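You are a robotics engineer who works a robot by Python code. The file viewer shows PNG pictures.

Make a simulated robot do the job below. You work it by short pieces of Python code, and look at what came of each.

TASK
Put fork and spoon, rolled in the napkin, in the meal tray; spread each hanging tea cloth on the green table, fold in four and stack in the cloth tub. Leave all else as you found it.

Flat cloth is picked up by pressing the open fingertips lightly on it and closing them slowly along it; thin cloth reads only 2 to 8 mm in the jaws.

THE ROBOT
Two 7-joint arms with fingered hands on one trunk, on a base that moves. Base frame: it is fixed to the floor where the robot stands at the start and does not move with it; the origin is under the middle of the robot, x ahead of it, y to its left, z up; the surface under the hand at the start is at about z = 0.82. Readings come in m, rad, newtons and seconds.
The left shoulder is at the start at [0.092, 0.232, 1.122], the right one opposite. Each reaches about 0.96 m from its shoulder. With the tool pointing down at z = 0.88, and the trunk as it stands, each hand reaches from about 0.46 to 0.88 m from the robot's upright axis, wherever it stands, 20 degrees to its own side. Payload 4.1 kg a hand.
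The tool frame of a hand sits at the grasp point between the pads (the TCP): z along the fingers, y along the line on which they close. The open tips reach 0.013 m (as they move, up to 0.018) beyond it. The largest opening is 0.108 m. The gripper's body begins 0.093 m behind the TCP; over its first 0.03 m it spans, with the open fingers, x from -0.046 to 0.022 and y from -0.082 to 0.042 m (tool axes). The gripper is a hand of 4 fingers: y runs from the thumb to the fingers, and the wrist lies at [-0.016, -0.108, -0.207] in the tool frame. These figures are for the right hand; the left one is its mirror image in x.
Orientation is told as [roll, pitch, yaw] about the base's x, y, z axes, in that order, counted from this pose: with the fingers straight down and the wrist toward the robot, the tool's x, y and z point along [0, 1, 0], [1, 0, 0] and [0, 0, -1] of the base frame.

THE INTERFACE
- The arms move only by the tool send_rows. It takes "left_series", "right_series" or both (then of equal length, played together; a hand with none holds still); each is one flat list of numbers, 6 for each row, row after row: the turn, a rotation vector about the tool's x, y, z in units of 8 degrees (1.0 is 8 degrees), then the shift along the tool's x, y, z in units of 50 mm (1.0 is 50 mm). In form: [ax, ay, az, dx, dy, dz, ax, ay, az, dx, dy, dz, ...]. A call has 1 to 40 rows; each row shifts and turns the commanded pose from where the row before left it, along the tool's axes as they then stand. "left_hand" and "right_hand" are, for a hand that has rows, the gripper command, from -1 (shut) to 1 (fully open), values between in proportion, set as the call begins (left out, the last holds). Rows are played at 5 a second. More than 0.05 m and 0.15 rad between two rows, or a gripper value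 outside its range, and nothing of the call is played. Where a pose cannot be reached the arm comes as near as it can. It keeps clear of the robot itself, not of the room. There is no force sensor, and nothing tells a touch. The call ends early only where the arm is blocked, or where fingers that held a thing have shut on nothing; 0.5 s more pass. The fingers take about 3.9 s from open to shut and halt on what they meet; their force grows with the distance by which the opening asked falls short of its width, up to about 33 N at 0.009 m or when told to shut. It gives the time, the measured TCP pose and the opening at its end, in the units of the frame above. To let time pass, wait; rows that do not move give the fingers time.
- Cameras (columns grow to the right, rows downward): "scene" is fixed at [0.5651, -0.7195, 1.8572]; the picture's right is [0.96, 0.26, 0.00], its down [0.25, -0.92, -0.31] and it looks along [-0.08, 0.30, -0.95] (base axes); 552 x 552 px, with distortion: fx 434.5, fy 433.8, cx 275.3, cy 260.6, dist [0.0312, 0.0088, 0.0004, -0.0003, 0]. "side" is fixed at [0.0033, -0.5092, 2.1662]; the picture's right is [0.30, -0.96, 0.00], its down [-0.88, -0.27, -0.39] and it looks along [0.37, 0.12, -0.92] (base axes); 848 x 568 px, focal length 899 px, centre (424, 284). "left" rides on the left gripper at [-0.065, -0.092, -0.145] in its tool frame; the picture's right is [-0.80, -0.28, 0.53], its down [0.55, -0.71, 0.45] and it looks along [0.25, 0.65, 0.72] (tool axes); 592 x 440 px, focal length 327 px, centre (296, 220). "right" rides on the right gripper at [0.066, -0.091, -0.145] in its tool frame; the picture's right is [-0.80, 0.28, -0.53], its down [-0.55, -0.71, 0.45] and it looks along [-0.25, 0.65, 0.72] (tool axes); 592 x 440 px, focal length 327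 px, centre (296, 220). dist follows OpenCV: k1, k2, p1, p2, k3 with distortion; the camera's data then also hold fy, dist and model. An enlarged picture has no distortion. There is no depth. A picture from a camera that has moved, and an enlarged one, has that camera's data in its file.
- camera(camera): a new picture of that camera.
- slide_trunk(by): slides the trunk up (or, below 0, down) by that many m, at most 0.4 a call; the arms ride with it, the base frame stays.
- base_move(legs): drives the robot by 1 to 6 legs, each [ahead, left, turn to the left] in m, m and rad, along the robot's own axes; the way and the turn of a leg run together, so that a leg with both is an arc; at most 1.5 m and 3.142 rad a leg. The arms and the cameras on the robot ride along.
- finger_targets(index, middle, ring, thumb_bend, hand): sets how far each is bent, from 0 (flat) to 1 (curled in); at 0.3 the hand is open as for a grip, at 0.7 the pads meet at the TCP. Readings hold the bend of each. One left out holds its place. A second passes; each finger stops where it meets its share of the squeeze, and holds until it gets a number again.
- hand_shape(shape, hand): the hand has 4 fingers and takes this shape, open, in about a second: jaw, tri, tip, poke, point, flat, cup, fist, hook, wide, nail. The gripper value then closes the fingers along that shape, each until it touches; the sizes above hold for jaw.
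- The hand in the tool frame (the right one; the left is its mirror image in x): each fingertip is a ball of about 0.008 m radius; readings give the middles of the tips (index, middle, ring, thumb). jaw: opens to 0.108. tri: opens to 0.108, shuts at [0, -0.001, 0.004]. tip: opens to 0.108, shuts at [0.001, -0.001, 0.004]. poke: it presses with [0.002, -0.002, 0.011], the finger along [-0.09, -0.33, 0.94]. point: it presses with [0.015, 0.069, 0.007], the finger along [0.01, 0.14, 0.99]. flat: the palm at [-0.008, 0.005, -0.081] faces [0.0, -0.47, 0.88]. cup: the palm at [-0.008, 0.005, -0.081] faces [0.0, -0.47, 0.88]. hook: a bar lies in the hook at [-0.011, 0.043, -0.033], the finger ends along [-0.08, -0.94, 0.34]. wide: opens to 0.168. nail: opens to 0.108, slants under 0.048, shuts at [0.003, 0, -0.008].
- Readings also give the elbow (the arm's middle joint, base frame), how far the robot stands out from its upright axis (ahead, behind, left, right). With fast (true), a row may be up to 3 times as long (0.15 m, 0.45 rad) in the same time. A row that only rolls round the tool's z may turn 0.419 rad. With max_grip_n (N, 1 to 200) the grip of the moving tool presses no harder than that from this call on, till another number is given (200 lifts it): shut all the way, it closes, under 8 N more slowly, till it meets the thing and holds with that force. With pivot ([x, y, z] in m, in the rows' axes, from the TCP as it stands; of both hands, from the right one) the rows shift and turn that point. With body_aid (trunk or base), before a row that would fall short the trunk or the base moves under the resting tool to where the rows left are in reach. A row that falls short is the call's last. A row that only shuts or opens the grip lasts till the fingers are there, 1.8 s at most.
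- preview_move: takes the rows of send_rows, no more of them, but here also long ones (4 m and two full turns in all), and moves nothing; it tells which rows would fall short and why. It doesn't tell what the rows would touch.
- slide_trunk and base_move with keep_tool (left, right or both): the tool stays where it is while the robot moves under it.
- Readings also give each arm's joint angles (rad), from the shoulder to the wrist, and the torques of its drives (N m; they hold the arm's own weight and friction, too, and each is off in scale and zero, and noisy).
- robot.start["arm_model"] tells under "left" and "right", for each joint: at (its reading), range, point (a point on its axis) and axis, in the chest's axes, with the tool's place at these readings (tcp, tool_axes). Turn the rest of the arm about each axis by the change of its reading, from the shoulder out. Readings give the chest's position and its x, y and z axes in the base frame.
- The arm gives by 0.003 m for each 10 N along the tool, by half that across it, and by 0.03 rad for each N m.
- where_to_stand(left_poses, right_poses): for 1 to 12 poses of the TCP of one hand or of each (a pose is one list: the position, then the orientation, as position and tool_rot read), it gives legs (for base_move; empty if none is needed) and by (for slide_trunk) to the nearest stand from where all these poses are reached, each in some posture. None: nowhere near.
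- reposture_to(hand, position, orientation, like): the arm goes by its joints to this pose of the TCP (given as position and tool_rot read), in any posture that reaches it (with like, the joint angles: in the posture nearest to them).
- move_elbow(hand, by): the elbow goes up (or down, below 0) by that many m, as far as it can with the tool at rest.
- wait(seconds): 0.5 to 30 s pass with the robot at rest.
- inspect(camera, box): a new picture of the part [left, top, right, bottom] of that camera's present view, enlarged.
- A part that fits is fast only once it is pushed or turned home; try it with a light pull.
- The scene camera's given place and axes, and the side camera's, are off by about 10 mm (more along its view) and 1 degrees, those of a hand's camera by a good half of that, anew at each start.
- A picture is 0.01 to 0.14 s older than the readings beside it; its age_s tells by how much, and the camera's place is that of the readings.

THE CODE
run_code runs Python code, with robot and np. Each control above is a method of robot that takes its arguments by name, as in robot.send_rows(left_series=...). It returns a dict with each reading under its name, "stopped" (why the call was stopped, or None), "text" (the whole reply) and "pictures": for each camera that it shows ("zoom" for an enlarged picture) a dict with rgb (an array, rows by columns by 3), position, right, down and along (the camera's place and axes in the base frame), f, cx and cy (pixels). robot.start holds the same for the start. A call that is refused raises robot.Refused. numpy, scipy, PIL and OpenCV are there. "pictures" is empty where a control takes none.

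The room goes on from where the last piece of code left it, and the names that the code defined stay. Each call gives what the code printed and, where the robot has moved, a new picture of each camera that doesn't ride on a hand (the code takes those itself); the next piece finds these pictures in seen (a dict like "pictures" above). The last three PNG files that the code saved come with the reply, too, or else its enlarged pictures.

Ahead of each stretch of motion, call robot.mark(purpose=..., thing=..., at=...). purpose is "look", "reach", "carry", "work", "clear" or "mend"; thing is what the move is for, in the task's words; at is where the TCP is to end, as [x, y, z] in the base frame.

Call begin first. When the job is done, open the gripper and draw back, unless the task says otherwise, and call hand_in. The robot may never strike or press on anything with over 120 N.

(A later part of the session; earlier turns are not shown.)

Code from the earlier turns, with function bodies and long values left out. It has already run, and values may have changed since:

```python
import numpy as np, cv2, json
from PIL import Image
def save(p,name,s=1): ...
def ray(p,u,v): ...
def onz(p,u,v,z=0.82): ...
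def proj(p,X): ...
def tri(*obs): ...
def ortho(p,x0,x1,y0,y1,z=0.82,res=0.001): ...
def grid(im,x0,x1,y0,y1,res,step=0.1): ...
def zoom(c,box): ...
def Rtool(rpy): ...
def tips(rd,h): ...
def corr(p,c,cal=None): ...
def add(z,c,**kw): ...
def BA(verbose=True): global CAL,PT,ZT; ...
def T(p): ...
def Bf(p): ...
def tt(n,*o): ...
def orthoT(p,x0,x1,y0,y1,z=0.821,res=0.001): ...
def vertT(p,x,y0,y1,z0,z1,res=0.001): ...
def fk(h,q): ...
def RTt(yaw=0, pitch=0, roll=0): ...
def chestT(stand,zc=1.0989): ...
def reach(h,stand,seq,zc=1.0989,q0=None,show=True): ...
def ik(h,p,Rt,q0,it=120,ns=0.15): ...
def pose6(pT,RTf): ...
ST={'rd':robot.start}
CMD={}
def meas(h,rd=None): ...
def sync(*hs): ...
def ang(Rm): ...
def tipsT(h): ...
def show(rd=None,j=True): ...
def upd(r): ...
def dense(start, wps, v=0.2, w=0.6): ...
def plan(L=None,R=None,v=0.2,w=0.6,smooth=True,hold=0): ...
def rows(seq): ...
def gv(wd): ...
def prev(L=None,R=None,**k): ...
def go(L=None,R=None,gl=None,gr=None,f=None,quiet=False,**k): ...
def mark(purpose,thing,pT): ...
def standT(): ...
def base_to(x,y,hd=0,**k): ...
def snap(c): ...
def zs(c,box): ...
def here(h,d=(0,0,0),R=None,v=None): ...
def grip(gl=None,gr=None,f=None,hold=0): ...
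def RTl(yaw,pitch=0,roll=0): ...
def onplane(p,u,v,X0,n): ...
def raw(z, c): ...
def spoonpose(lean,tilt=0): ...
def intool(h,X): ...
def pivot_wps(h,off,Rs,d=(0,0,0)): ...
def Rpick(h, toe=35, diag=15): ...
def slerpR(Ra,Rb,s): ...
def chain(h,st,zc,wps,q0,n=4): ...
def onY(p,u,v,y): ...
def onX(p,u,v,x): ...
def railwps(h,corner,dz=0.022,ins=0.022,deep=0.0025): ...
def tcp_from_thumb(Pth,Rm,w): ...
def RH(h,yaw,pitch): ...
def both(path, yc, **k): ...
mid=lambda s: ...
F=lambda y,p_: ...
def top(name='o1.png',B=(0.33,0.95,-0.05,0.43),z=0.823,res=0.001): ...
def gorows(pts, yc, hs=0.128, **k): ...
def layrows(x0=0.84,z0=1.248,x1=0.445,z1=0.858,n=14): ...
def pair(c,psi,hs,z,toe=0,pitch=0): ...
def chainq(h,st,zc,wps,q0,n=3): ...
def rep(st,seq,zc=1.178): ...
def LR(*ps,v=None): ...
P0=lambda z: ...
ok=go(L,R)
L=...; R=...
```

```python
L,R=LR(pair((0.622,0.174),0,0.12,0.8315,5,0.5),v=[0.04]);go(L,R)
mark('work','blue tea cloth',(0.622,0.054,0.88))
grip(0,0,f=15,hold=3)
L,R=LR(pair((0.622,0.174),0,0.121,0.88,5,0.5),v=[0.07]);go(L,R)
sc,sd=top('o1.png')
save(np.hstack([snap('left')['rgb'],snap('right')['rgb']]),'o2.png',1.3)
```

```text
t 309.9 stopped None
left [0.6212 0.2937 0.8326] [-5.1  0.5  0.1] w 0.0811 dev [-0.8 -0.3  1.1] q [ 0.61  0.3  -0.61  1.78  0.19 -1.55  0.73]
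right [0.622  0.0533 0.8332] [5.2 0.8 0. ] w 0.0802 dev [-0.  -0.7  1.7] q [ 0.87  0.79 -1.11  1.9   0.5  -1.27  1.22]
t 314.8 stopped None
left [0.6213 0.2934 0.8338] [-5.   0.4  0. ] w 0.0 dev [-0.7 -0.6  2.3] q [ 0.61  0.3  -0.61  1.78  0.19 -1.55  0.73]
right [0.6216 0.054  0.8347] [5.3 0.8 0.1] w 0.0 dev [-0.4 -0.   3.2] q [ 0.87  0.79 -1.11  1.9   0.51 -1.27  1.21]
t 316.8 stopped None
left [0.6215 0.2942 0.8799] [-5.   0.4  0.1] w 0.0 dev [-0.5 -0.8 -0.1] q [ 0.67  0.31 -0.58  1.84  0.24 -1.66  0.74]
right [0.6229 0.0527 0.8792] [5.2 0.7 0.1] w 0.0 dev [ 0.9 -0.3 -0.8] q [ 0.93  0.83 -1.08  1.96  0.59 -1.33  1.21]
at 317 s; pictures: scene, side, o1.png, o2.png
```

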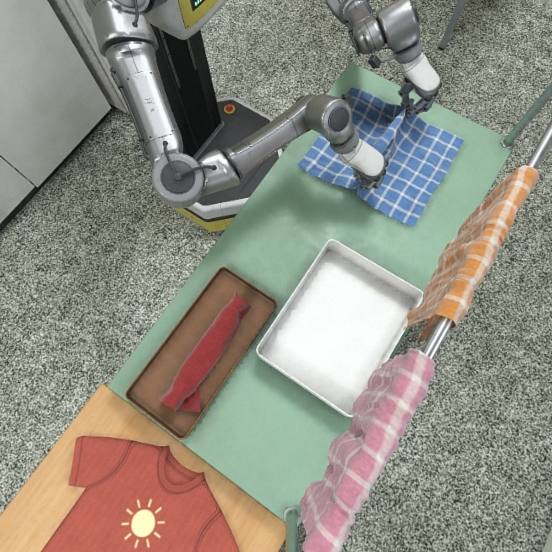

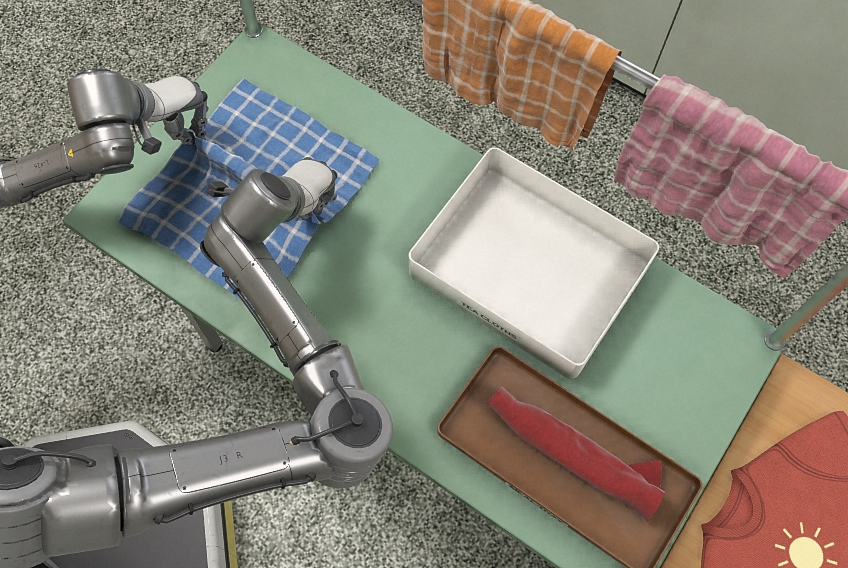

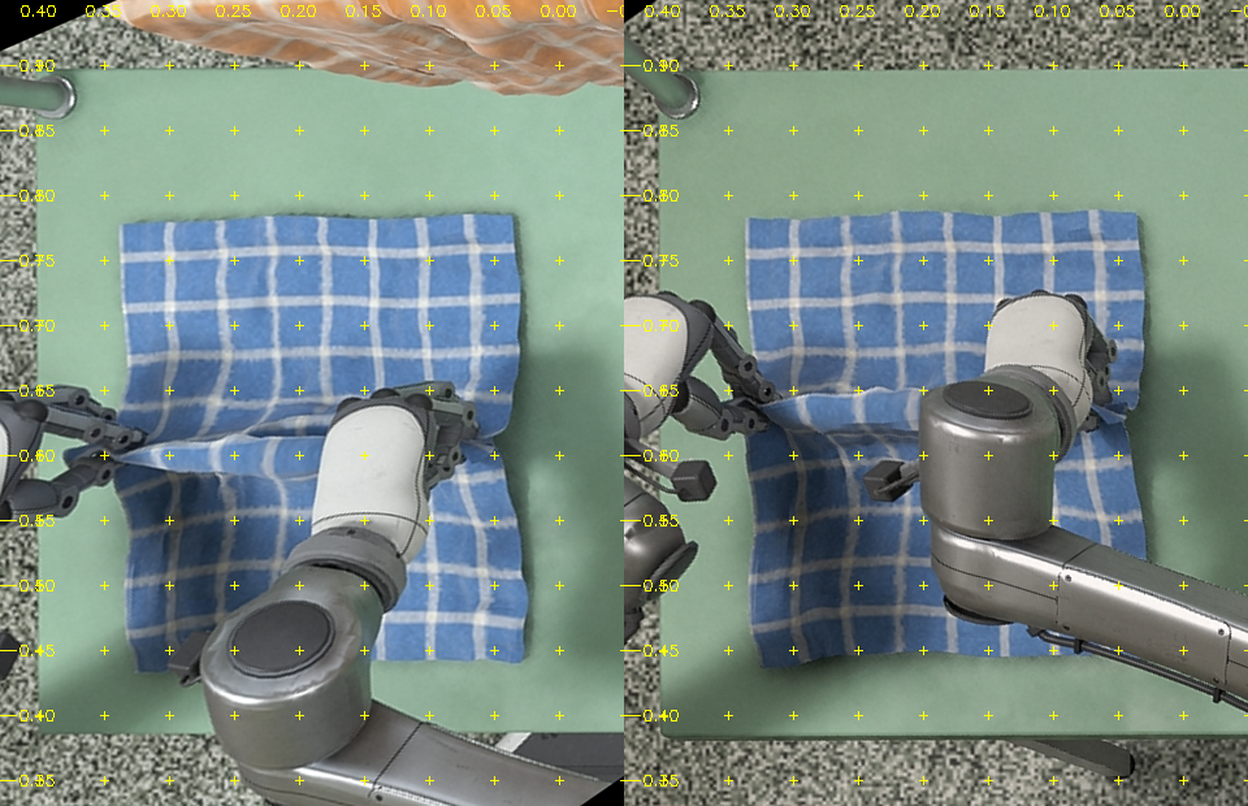

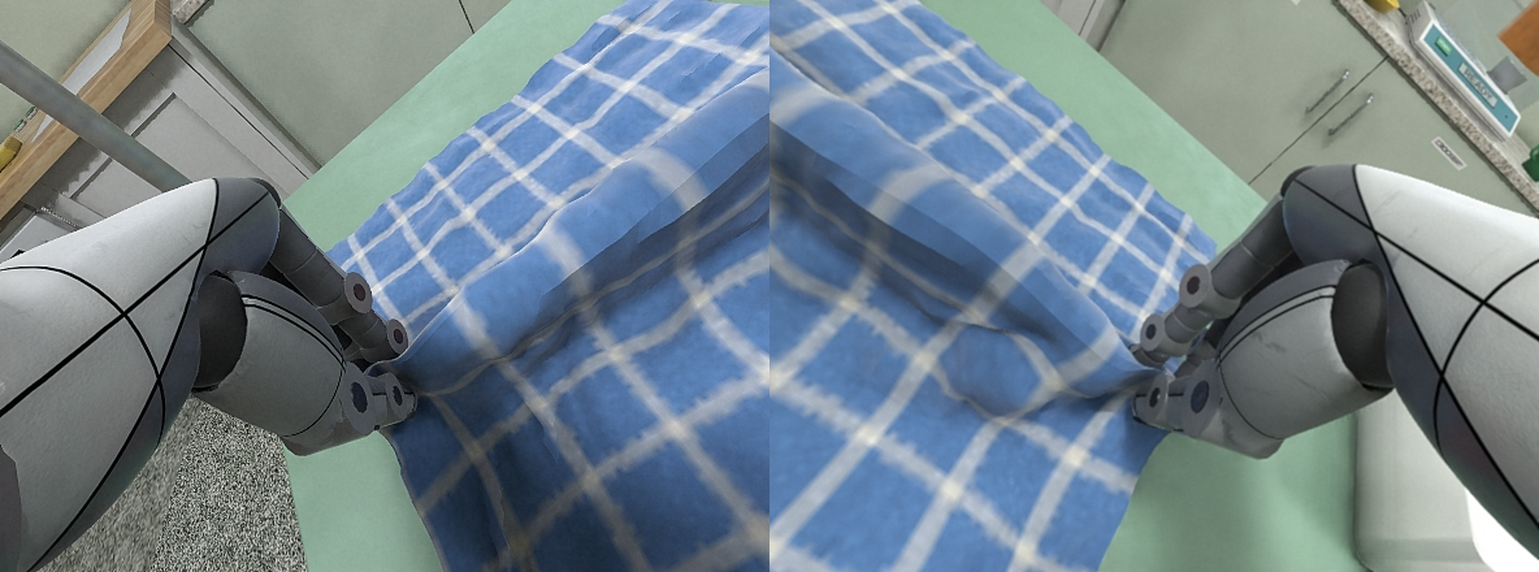

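```python
psi=-30;C=np.array([0.64,0.10]);u=np.array([np.cos(np.radians(psi)),np.sin(np.radians(psi))])
S0=C+0.095*u
mark('work','blue tea cloth',(*pair(S0,psi,0.122,1.05)[1][0],))
L,R=LR(pair((0.625,0.172),-2,0.122,0.97,5,3),pair((0.655,0.135),-12,0.122,1.04,7,10),pair(S0,psi,0.122,1.05,8,20),v=[0.15,0.15,0.13])
r=prev(L,R)
if 'every row is in reach' in r['text']: go(L,R,w=0.4)
print(T(ST['rd']['left_elbow']),T(ST['rd']['right_elbow']))
a=zs('scene',(300,70,500,270));b=zs('side',(130,30,430,330));save(np.hstack([np.array(Image.fromarray(x['rgb']).resize((750,750))) for x in (a,b)]),'o1.png')
pl,pr=snap('left'),snap('right');save(np.hstack([pl['rgb'],pr['rgb']]),'o2.png',1.3)
```

```text
12 rows: every row is in reach
left fingertips at the last pose, as now bent (base frame): [[0.786, -0.104, 1.048], [0.803, -0.094, 1.047], [0.8, -0.058, 1.116], [0.788, -0.089, 1.043]]
right fingertips at the last pose, as now bent (base frame): [[0.619, -0.252, 1.046], [0.606, -0.272, 1.046], [0.572, -0.262, 1.115], [0.603, -0.252, 1.042]]
t 319.7 stopped None
left [0.7834 0.157  1.0505] [-38.   19.9  -0.2] w 0.0 dev [ 0.1 -1.2  0.5] q [ 1.13  0.22 -0.48  1.31  0.66 -1.13  0.17]
right [ 0.662  -0.054   1.0497] [-22.  20.   0.] w 0.0 dev [ 0.7 -0.8 -0.3] q [ 1.05  0.97 -0.97  2.05  0.41 -1.68  1.5 ]
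[0.3949 0.4349 1.05  ] [ 0.3227 -0.2858  1.121 ]
at 322 s; pictures: scene, side, o1.png, o2.png
```

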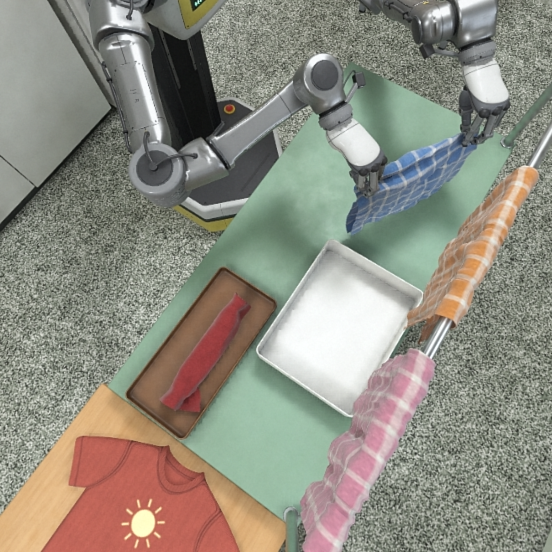

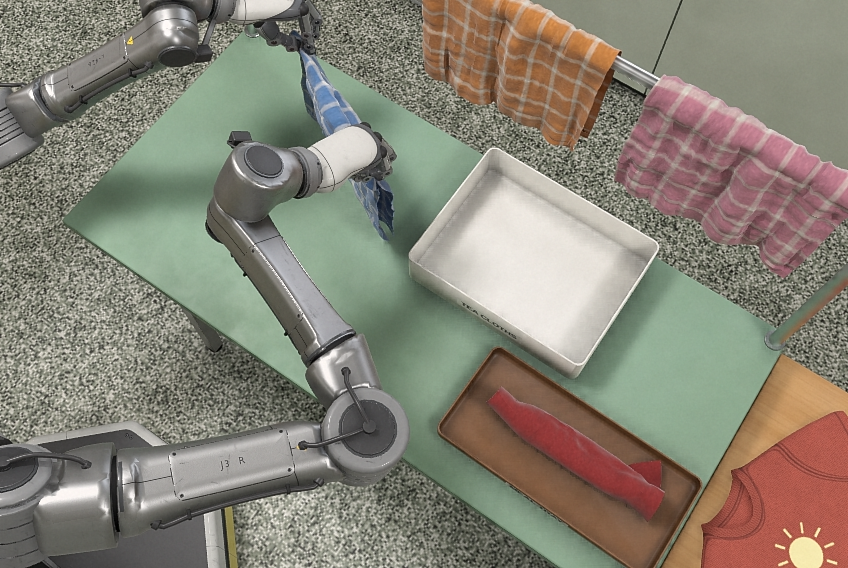

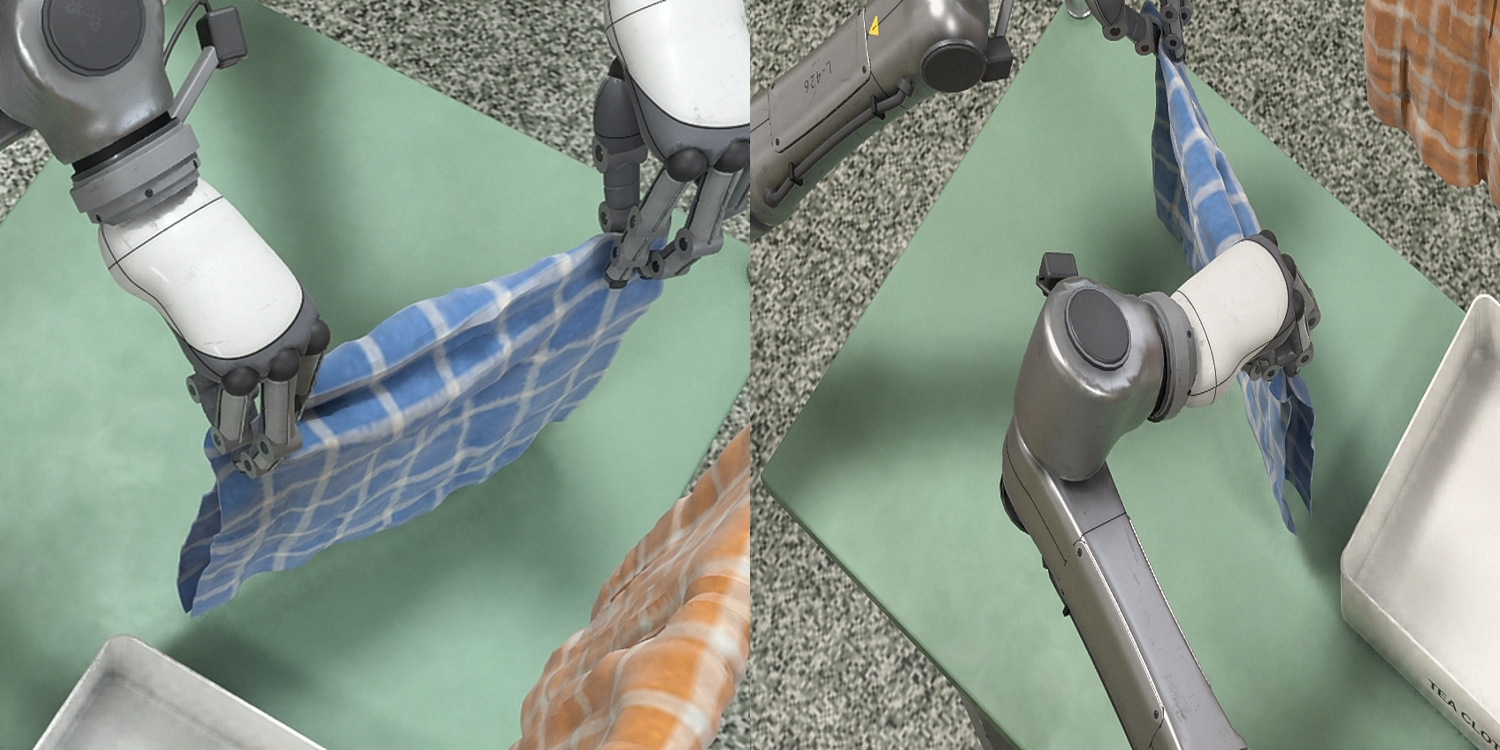

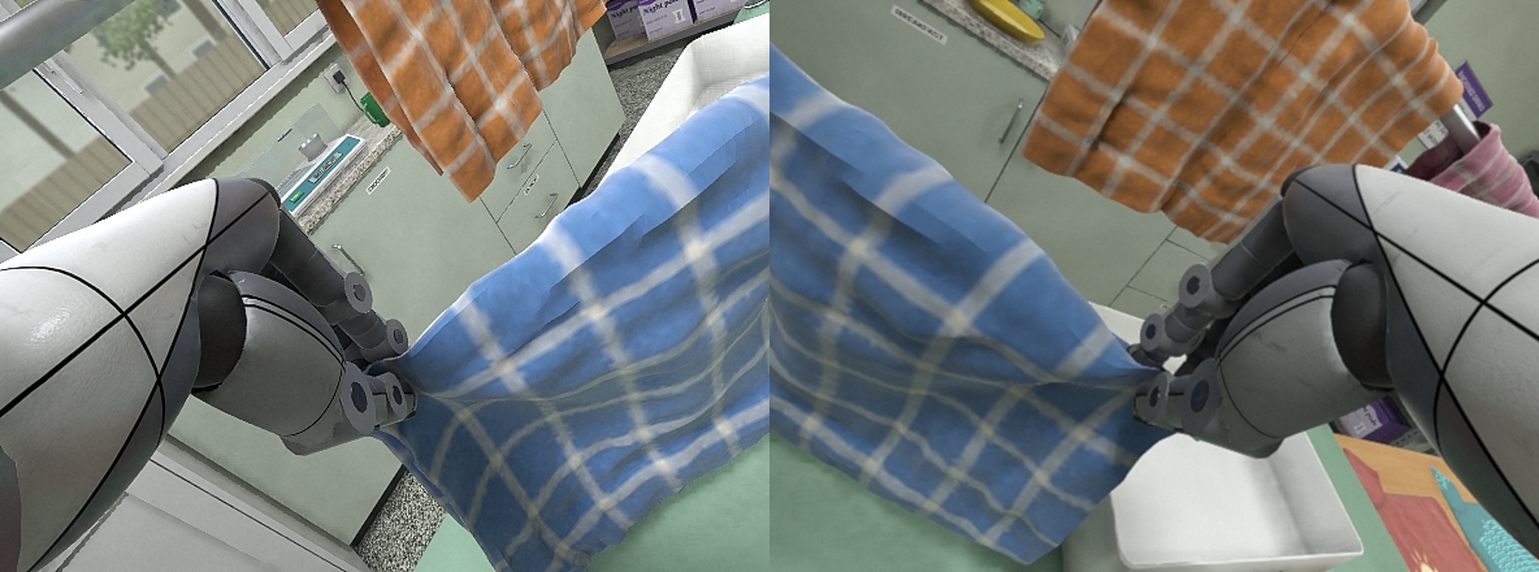

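```python
ka=a['rgb'].shape[1]/750;kb=b['rgb'].shape[1]/750;print(a['rgb'].shape,b['rgb'].shape)
n1=tt('near half corner',(a,186*ka,612*ka),(b,542*kb,533*kb))
f1=tt('far half corner',(a,195*ka,616*ka),(b,561*kb,513*kb))
n2=tt('near half corner(hand)',(pr,(1027-770)/1.3,564/1.3),(b,542*kb,533*kb))
for p in (n1,f1,n2): print((p[:2]-S0)@u,(p[:2]-S0)@np.array([-u[1],u[0]]),p[2])
```

```text
(552, 552, 3) (568, 848, 3)
near half corner [ 0.6057 -0.0463  0.599 ] [0.0767, 0.0767]
far half corner [ 0.6203 -0.0648  0.652 ] [0.0733, 0.0733]
near half corner(hand) [ 0.6079 -0.1388  0.7386] [0.0763, 0.0763]
-0.051583855639315446 -0.14384988248475822 0.599
-0.02967132832903007 -0.1526066596816497 0.652
-0.003396124993071136 -0.2228726805569918 0.7386
at 322 s; pictures: none, as the robot has not moved
```

```python
kx,ky=848/750,568/750
n1=tt('near half corner',(a,186*ka,612*ka),(b,542*kx,533*ky))
f1=tt('far half corner',(a,195*ka,616*ka),(b,561*kx,513*ky))
n2=tt('near half corner(hand)',(pr,(1027-770)/1.3,564/1.3),(b,542*kx,533*ky))
for p in (n1,f1,n2): print((p[:2]-S0)@u,(p[:2]-S0)@np.array([-u[1],u[0]]),p[2])
```

```text
near half corner [ 0.659  -0.0599  0.8143] [0.0029, 0.0029]
far half corner [ 0.6686 -0.0764  0.851 ] [0.0013, 0.0013]
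near half corner(hand) [ 0.6421 -0.0758  0.8749] [0.0039, 0.0039]
0.0014403111033396497 -0.12901183203171296 0.8143
0.017938667815956023 -0.13844444703410042 0.851
-0.00531489050578688 -0.1512304560039587 0.8749
at 322 s; pictures: none, as the robot has not moved
```

```python
a=zs('scene',(325,185,385,245));b=zs('side',(340,175,448,247));c_=zs('right',(120,320,280,440))
save(np.hstack([a['rgb'],b['rgb'][:552]]),'o1.png');save(c_,'o2.png')
```

```text
at 322 s; pictures: o1.png, o2.png
```

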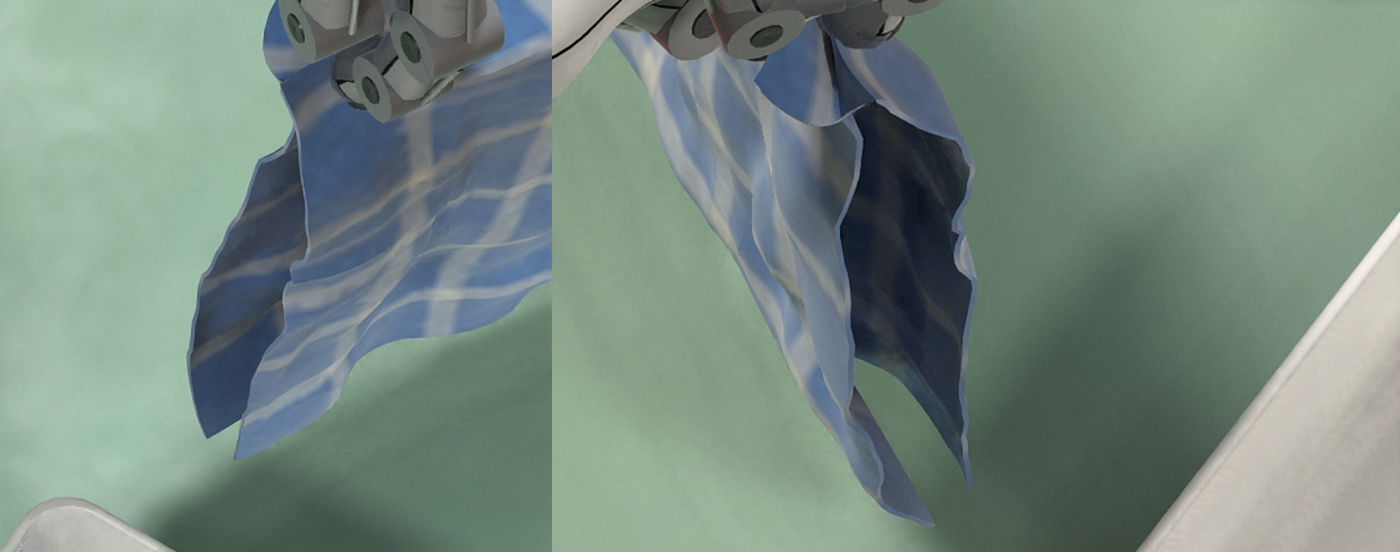

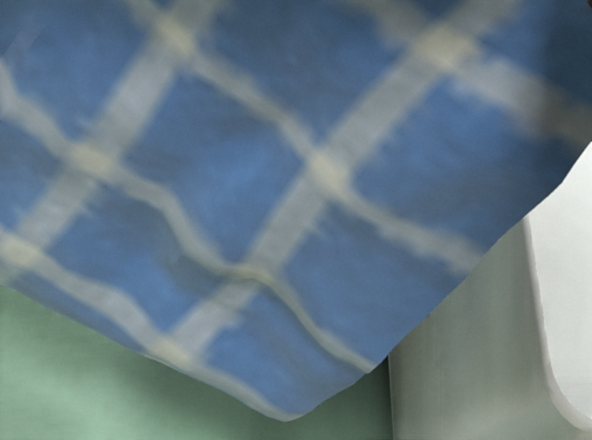

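```python
n1=tt('near half corner',(a,207,438),(b,934-552,526))
f1=tt('far half corner',(a,236,459),(b,971-552,490))
n3=tt('near half last stripe',(a,190,360),(b,880-552,497),(c_,290,420))
for p in (n1,f1,n3): print((p[:2]-S0)@u,(p[:2]-S0)@np.array([-u[1],u[0]]),p[2])
```

```text
near half corner [ 0.6576 -0.0781  0.8496] [0.0002, 0.0002]
far half corner [ 0.6675 -0.0805  0.8529] [0.0003, 0.0003]
near half last stripe [ 0.645  -0.0746  0.88  ] [0.0008, 0.0003, 0.0009]
0.009289442913884047 -0.1454751588468102 0.8496
0.019103710652650582 -0.14255451700779515 0.8529
-0.003339886243399419 -0.14870471687183295 0.88
at 322 s; pictures: none, as the robot has not moved
```

```python
def laypath(S0,psi,hs,z0,z1,d,toe,p0,p1,n=5,bulge=0.006,v=0.14):
    u=np.array([np.cos(np.radians(psi)),np.sin(np.radians(psi))])
    ps=[pair(np.array(S0)-u*d*s,psi,hs,z0+(z1-z0)*s+bulge*np.sin(np.pi*s),toe,p0+(p1-p0)*s) for s in np.linspace(0,1,n+1)]
    return LR(*ps,v=[v*0.7]+[v]*(n-1)+[v*0.6])
L,R=laypath(S0,psi,0.122,1.022,0.843,0.195,8,20,15)
mark('work','blue tea cloth',R[-1][0])
r=prev(L,R)
if 'every row is in reach' in r['text']: go(L,R)
print(T(ST['rd']['left_elbow']),T(ST['rd']['right_elbow']))
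sc,sd=top('o1.png',B=(0.36,0.90,-0.15,0.38))
pl,pr=snap('left'),snap('right');save(np.hstack([pl['rgb'],pr['rgb']]),'o2.png',1.3)
```

```text
13 rows: every row is in reach
left fingertips at the last pose, as now bent (base frame): [[0.656, 0.041, 0.84], [0.673, 0.052, 0.839], [0.673, 0.083, 0.911], [0.658, 0.057, 0.837]]
right fingertips at the last pose, as now bent (base frame): [[0.491, -0.106, 0.839], [0.477, -0.126, 0.839], [0.447, -0.12, 0.91], [0.473, -0.106, 0.835]]
t 325.3 stopped None
left [0.6136 0.2552 0.8432] [-37.7  15.4  -0.1] w 0.0 dev [-0.8 -0.4  0.2] q [ 0.5   0.36 -0.55  1.89  0.47 -1.14  0.2 ]
right [0.4925 0.0446 0.8426] [-22.1  15.2   0.2] w 0.0 dev [ 0.1  0.3 -0.4] q [ 0.73  0.73 -1.32  2.26 -0.02 -1.92  1.81]
[0.2362 0.5412 0.878 ] [ 0.2819 -0.2424  0.975 ]
at 325 s; pictures: scene, side, o1.png, o2.png
```

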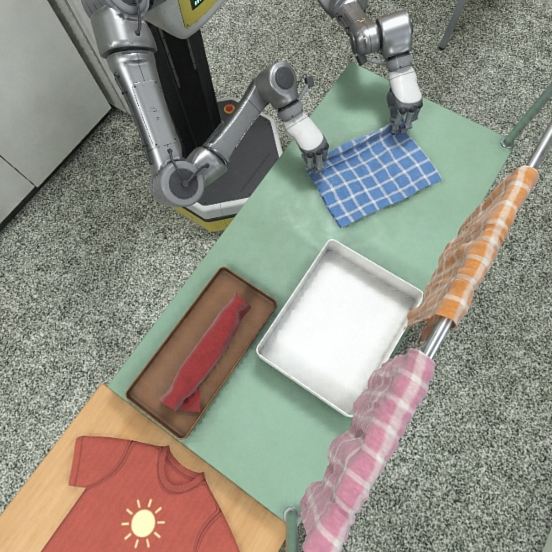

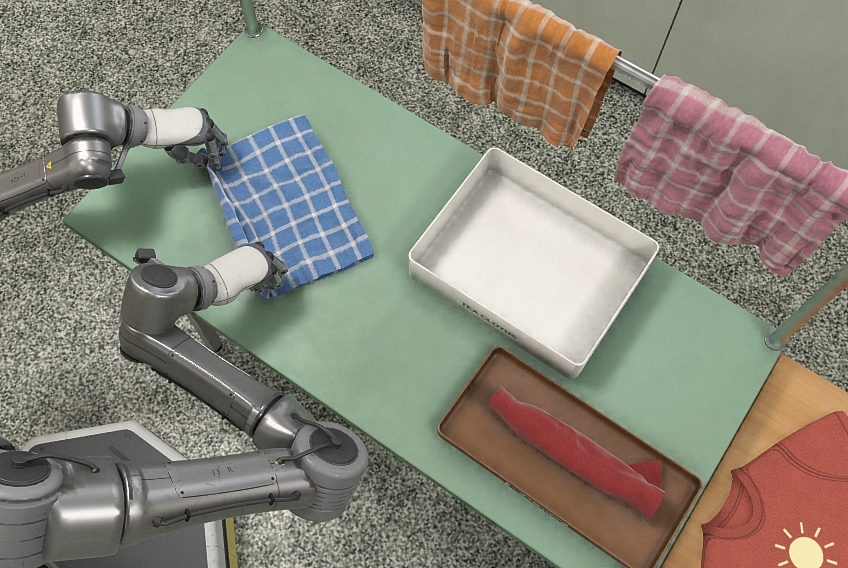

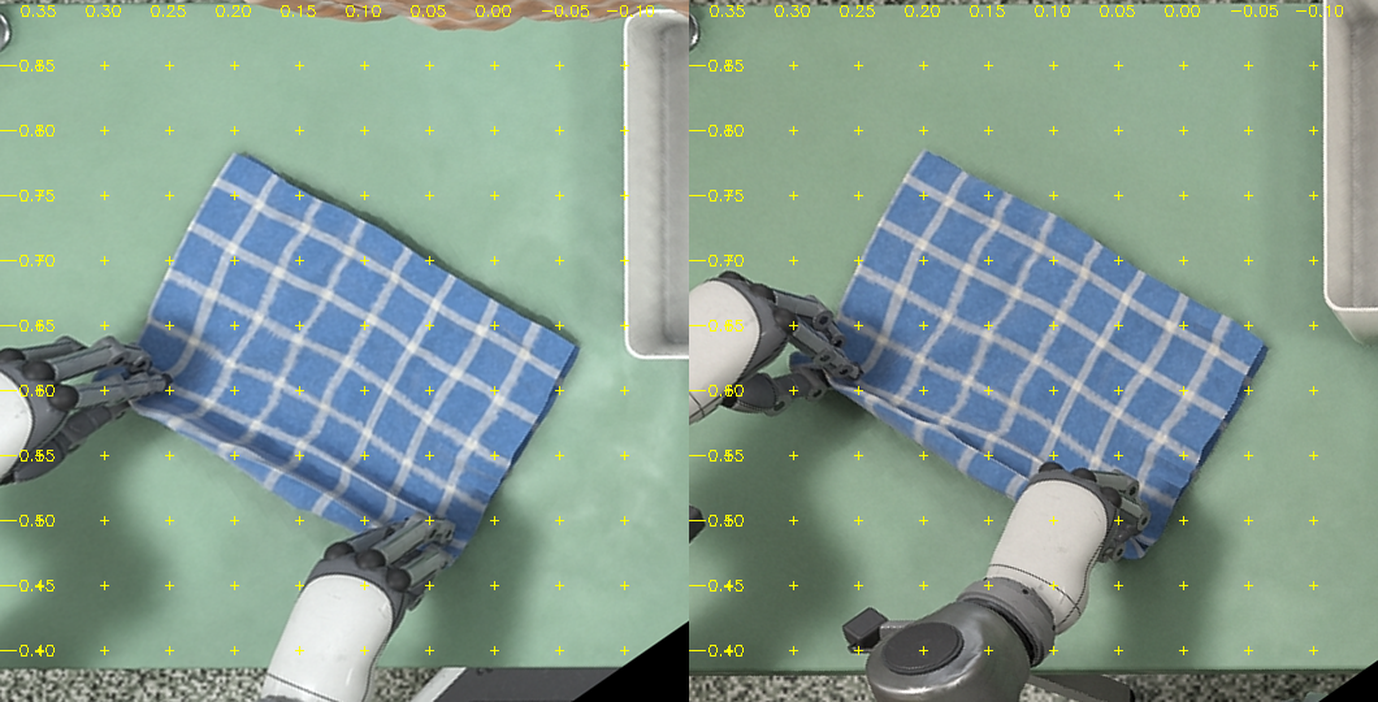

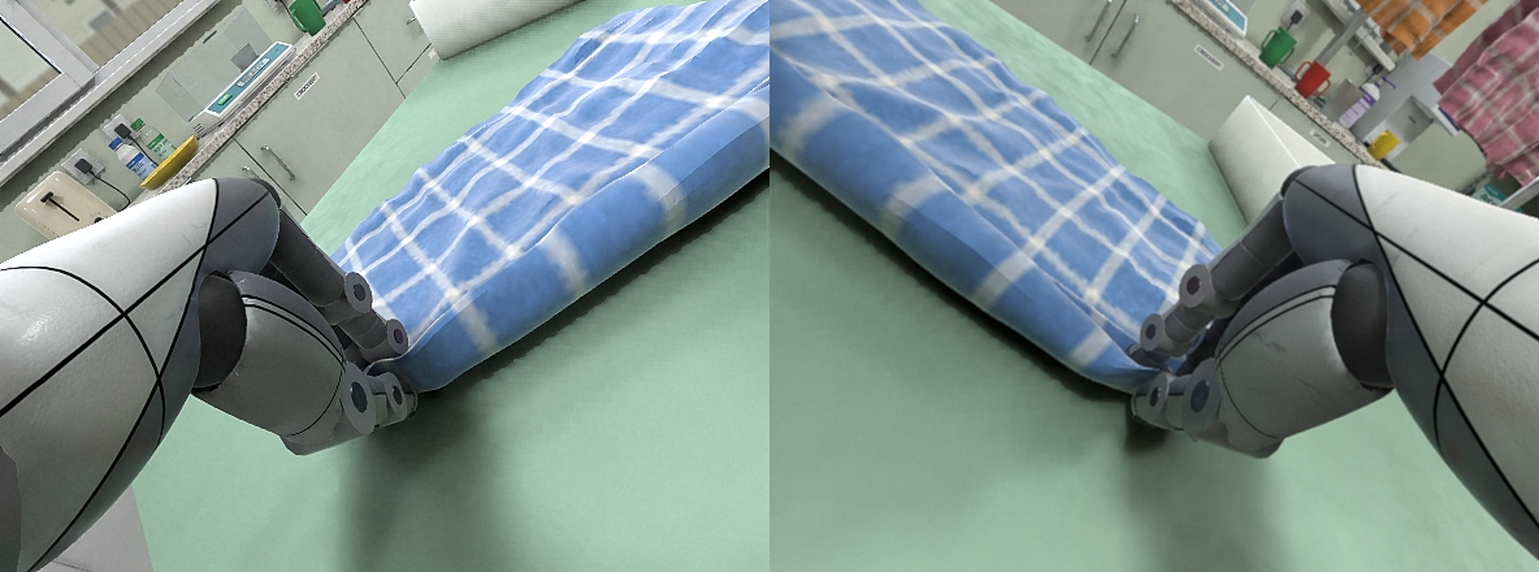

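```python
mark('clear','blue tea cloth',CMD['right'][0])
go([here('left',(0,0,0.002))],[here('right',(0,0,0.002))],gl=0.065,gr=0.065,hold=2)
sc,sd=top('o1.png',B=(0.36,0.90,-0.15,0.38))
pl,pr=snap('left'),snap('right');save(np.hstack([pl['rgb'],pr['rgb']]),'o2.png',1.3)
```

```text
t 327.3 stopped None
left [0.6143 0.255  0.8453] [-37.8  15.3  -0.1] w 0.0658 dev [-0.1 -0.6  0.3] q [ 0.51  0.37 -0.55  1.89  0.47 -1.15  0.21]
right [0.4933 0.044  0.8448] [-22.1  15.1   0.1] w 0.0638 dev [ 0.9 -0.4 -0.2] q [ 0.73  0.73 -1.31  2.26 -0.01 -1.92  1.81]
at 327 s; pictures: scene, side, o1.png, o2.png
```

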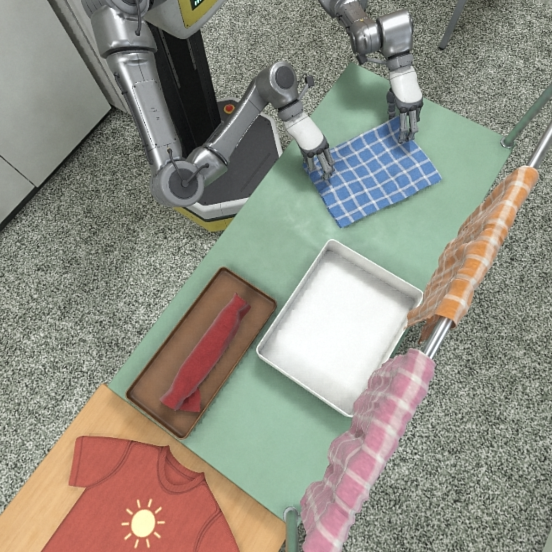

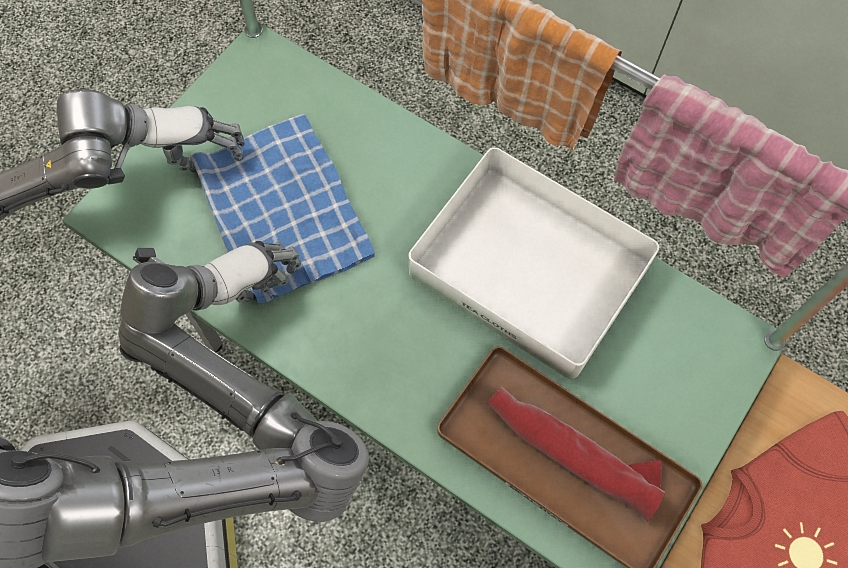

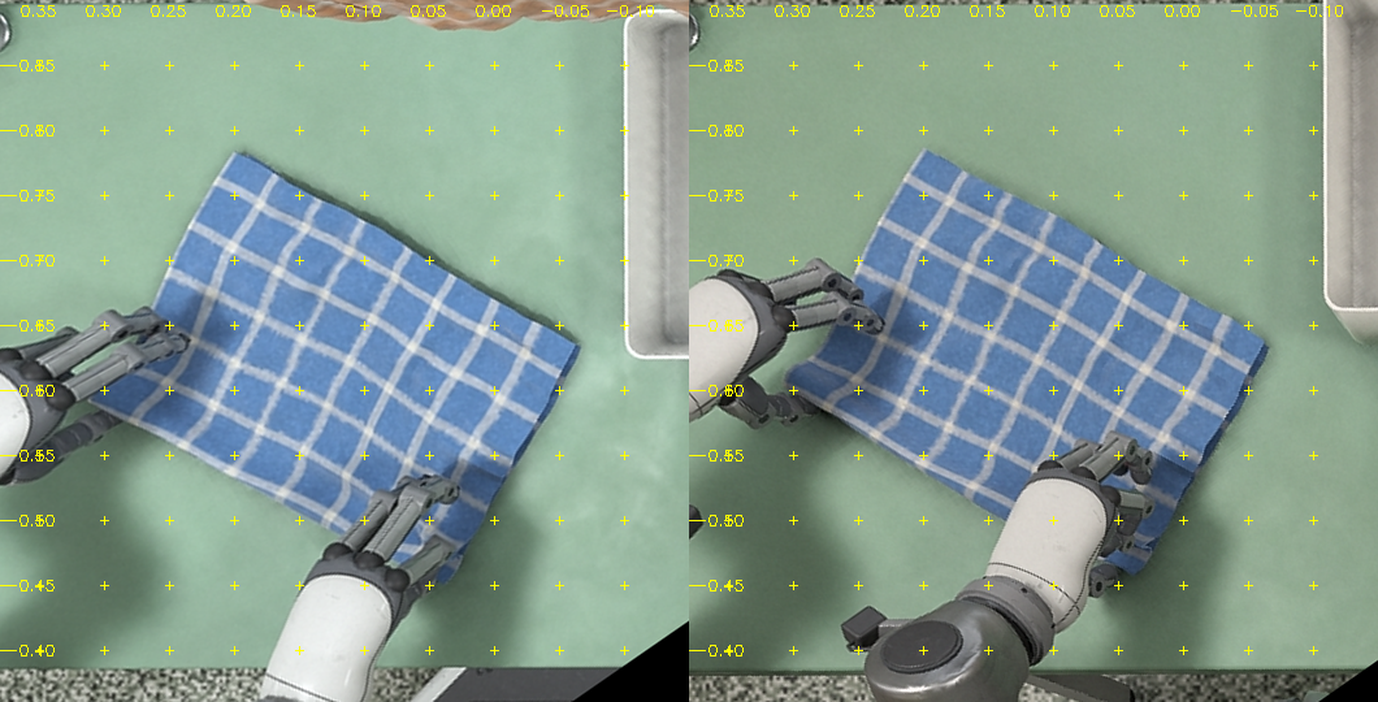

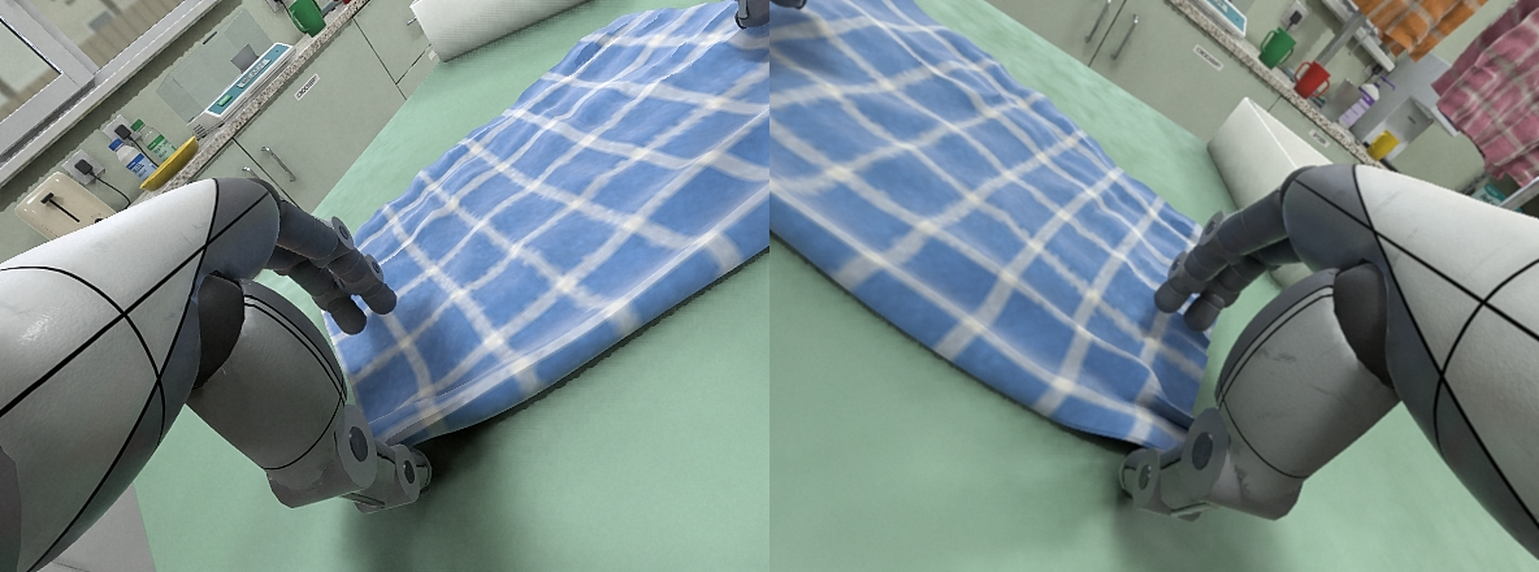

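```python
u3=np.array([*u,0])
L=[here('left',-0.012*u3+[0,0,0.004],RTt(-38,12),0.05),here('left',-0.02*u3+[0,0,0.04],RTt(-33,7),0.1)]
R=[here('right',-0.012*u3+[0,0,0.004],RTt(-22,12),0.05),here('right',-0.02*u3+[0,0,0.04],RTt(-14,7),0.1)]
r=prev(L,R)
if 'every row is in reach' in r['text']: go([here('left')]+L,[here('right')]+R,gl=0.085,gr=0.085)
sc,sd=top('o1.png',B=(0.36,0.90,-0.15,0.38),z=0.826)
print(r.keys())
```

```text
4 rows: every row is in reach
left fingertips at the last pose, as now bent (base frame): [[0.668, 0.026, 0.886], [0.683, 0.038, 0.885], [0.662, 0.092, 0.944], [0.628, 0.097, 0.877]]
right fingertips at the last pose, as now bent (base frame): [[0.507, -0.113, 0.885], [0.498, -0.128, 0.885], [0.441, -0.113, 0.943], [0.432, -0.08, 0.878]]
t 328.6 stopped None
left [0.5968 0.265  0.8856] [-32.9   7.1  -0.2] w 0.0862 dev [-0.3 -0.6  0.6] q [ 0.6   0.37 -0.55  1.97  0.48 -1.44  0.35]
right [0.4751 0.0542 0.8843] [-14.1   7.1   0. ] w 0.0883 dev [-0.  -0.1 -0.7] q [ 0.78  0.78 -1.19  2.4   0.23 -1.9   1.7 ]
dict_keys(['stopped', 'text', 'every row is in reach', 'left fingertips at the last pose, as now bent (base frame)', 'right fingertips at the last pose, as now bent (base frame)', 'pictures'])
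at 329 s; pictures: scene, side, o1.png
```

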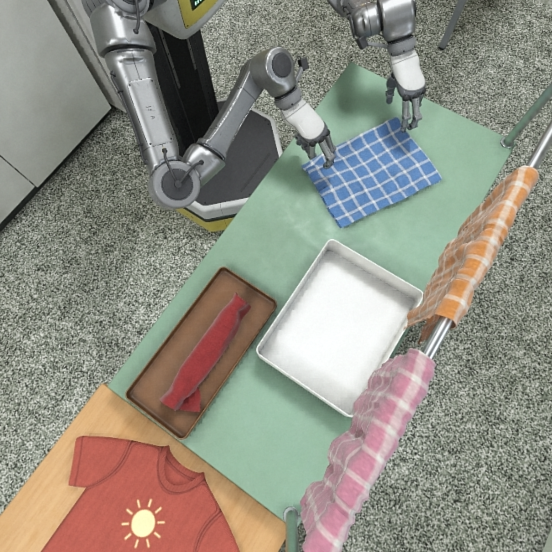

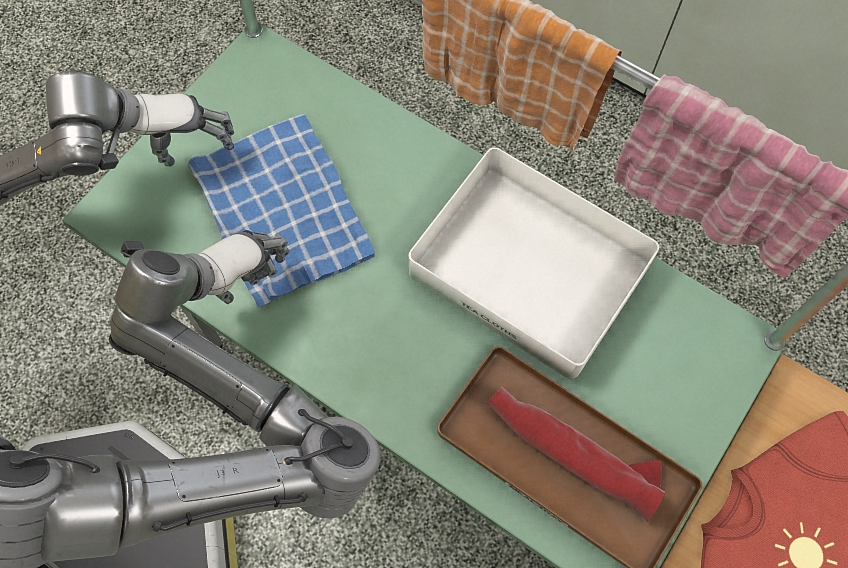

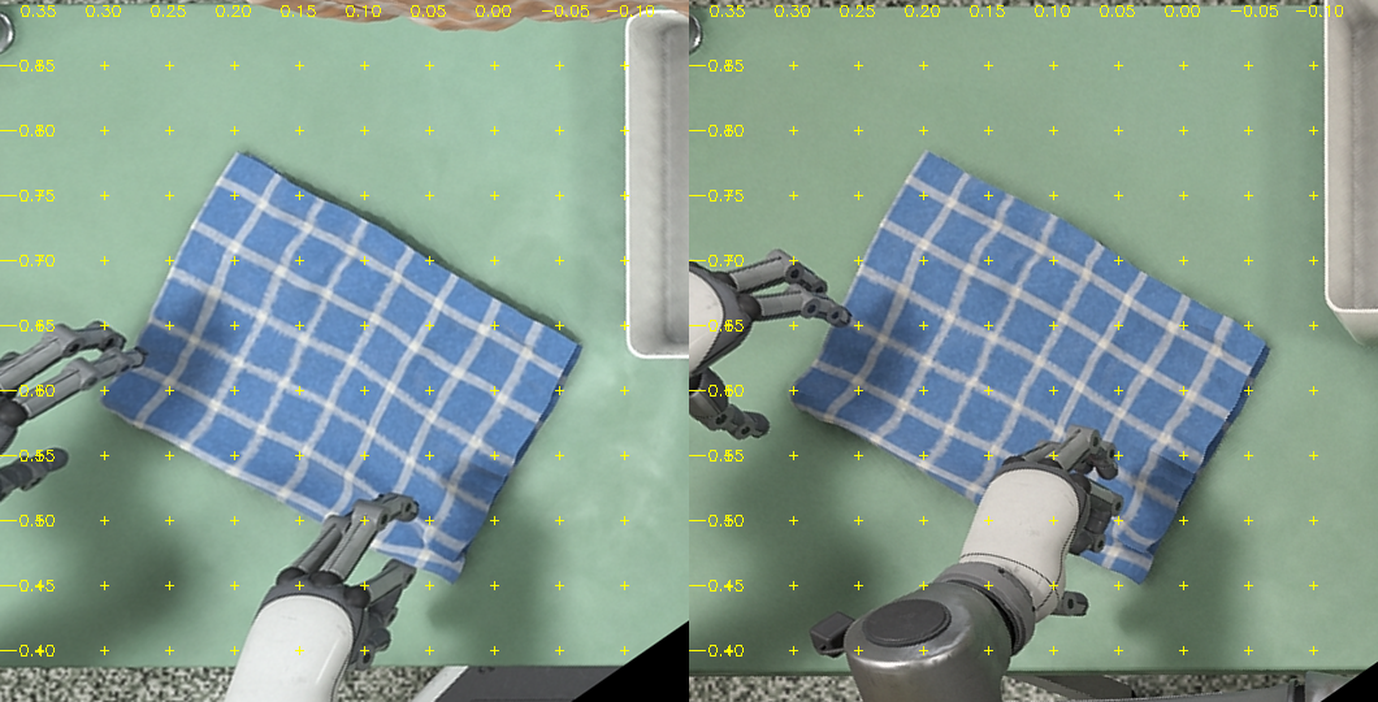

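```python
C2=np.array([0.615,0.1155]);ps2=62;toe2=(17,8);hs2=0.074
Q2=lambda z:pair(C2,ps2,hs2,z,toe2,0.5)
mid=((np.array([0.565,0.225,0.895]),RTt(5,3)),(np.array([0.60,0.045,0.895]),RTt(28,3)))
L,R=LR(mid,Q2(0.875),Q2(0.856),v=[0.2,0.2,0.08])
r=prev(L,R)
up=LR(Q2(0.833),pair(C2,ps2,hs2,0.93,toe2,0.5),pair(C2+[0.03,0],35,hs2,1.02,toe2,10),pair((0.66,0.17),0,hs2,1.06,toe2,20))
r=prev(L+up[0],R+up[1])
q=chain('left',standT(),1.18,[CMD['left']]+[l[:2] for l in L+up[0]],ST['rd']['left_joint angles'])
q=chain('right',standT(),1.18,[CMD['right']]+[l[:2] for l in R+up[1]],ST['rd']['right_joint angles'])
```

```text
14 rows: every row is in reach
left fingertips at the last pose, as now bent (base frame): [[0.618, -0.018, 0.852], [0.608, -0.001, 0.852], [0.549, -0.011, 0.917], [0.522, -0.049, 0.853]]
right fingertips at the last pose, as now bent (base frame): [[0.696, -0.094, 0.851], [0.71, -0.105, 0.851], [0.687, -0.162, 0.916], [0.645, -0.181, 0.853]]
26 rows: every row is in reach
left fingertips at the last pose, as now bent (base frame): [[0.737, -0.013, 1.073], [0.748, 0.004, 1.073], [0.696, 0.062, 1.114], [0.669, 0.055, 1.041]]
right fingertips at the last pose, as now bent (base frame): [[0.706, -0.117, 1.072], [0.703, -0.135, 1.072], [0.624, -0.139, 1.114], [0.611, -0.115, 1.04]]
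   left [0.5971 0.2657 0.885 ] err 0.000 [ 0.68  0.52 -0.71  1.96  0.55 -1.31  0.51] elb [0.29 0.58 0.94] wr [0.49 0.35 1.08]
   left [0.565 0.225 0.895] err 0.000 [ 0.97  0.51 -1.12  1.99  0.41 -1.74  1.49] elb [0.36 0.55 1.01] wr [0.45 0.23 1.1 ]
   left [0.5497 0.1502 0.875 ] err 0.000 [ 1.41  0.29 -1.51  1.71  0.99 -1.88  2.47] elb [0.42 0.42 1.13] wr [0.46 0.08 1.08]
   left [0.5497 0.1502 0.856 ] err 0.000 [ 1.49  0.29 -1.64  1.7   1.07 -1.76  2.54] elb [0.42 0.41 1.16] wr [0.46 0.08 1.06]
   left [0.5497 0.1502 0.833 ] err 0.000 [ 1.41  0.27 -1.62  1.66  0.99 -1.78  2.52] elb [0.41 0.41 1.13] wr [0.46 0.08 1.04]
   left [0.5497 0.1502 0.93  ] err 0.000 [ 1.7   0.34 -1.67  1.78  1.27 -1.7   2.57] elb [0.42 0.41 1.25] wr [0.46 0.08 1.14]
   left [0.6026 0.1761 1.02  ] err 0.000 [ 1.68  0.55 -1.58  1.91  0.92 -1.64  2.08] elb [0.41 0.48 1.26] wr [0.46 0.15 1.21]
   left [0.66  0.244 1.06 ] err 0.000 [ 1.3   0.83 -1.21  1.98  0.55 -1.18  1.3 ] elb [0.37 0.62 1.17] wr [0.5  0.31 1.22]
   right [0.4751 0.0543 0.885 ] err 0.000 [ 0.74  0.77 -1.14  2.38  0.22 -1.89  1.64] elb [ 0.28 -0.25  0.99] wr [0.34 0.07 1.08]
   right [0.6   0.045 0.895] err 0.000 [ 0.92  0.98 -1.08  2.02  0.76 -1.02  0.84] elb [ 0.29 -0.3   1.08] wr [ 0.5  -0.03  1.1 ]
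   right [0.6803 0.0808 0.875 ] err 0.000 [ 1.08  0.72 -0.96  1.41  1.55 -1.04 -0.48] elb [ 0.36 -0.2   1.09] wr [ 0.66 -0.03  1.08]
   right [0.6803 0.0808 0.856 ] err 0.000 [ 1.02  0.66 -0.87  1.38  1.47 -1.09 -0.5 ] elb [ 0.36 -0.2   1.06] wr [ 0.66 -0.03  1.06]
   right [0.6803 0.0808 0.833 ] err 0.000 [ 0.98  0.64 -0.85  1.35  1.44 -1.08 -0.54] elb [ 0.35 -0.19  1.04] wr [ 0.66 -0.03  1.04]
   right [0.6803 0.0808 0.93  ] err 0.000 [ 1.1   0.72 -0.85  1.45  1.53 -1.17 -0.43] elb [ 0.37 -0.21  1.1 ] wr [ 0.66 -0.03  1.14]
   right [0.6874 0.0549 1.02  ] err 0.000 [ 1.1   0.92 -0.86  1.75  1.23 -0.98  0.26] elb [ 0.33 -0.27  1.13] wr [ 0.59 -0.05  1.21]
   right [0.66  0.096 1.06 ] err 0.000 [ 1.13  0.85 -1.01  2.03  0.5  -1.35  1.25] elb [ 0.35 -0.24  1.12] wr [0.49 0.06 1.22]
at 329 s; pictures: scene, side
```

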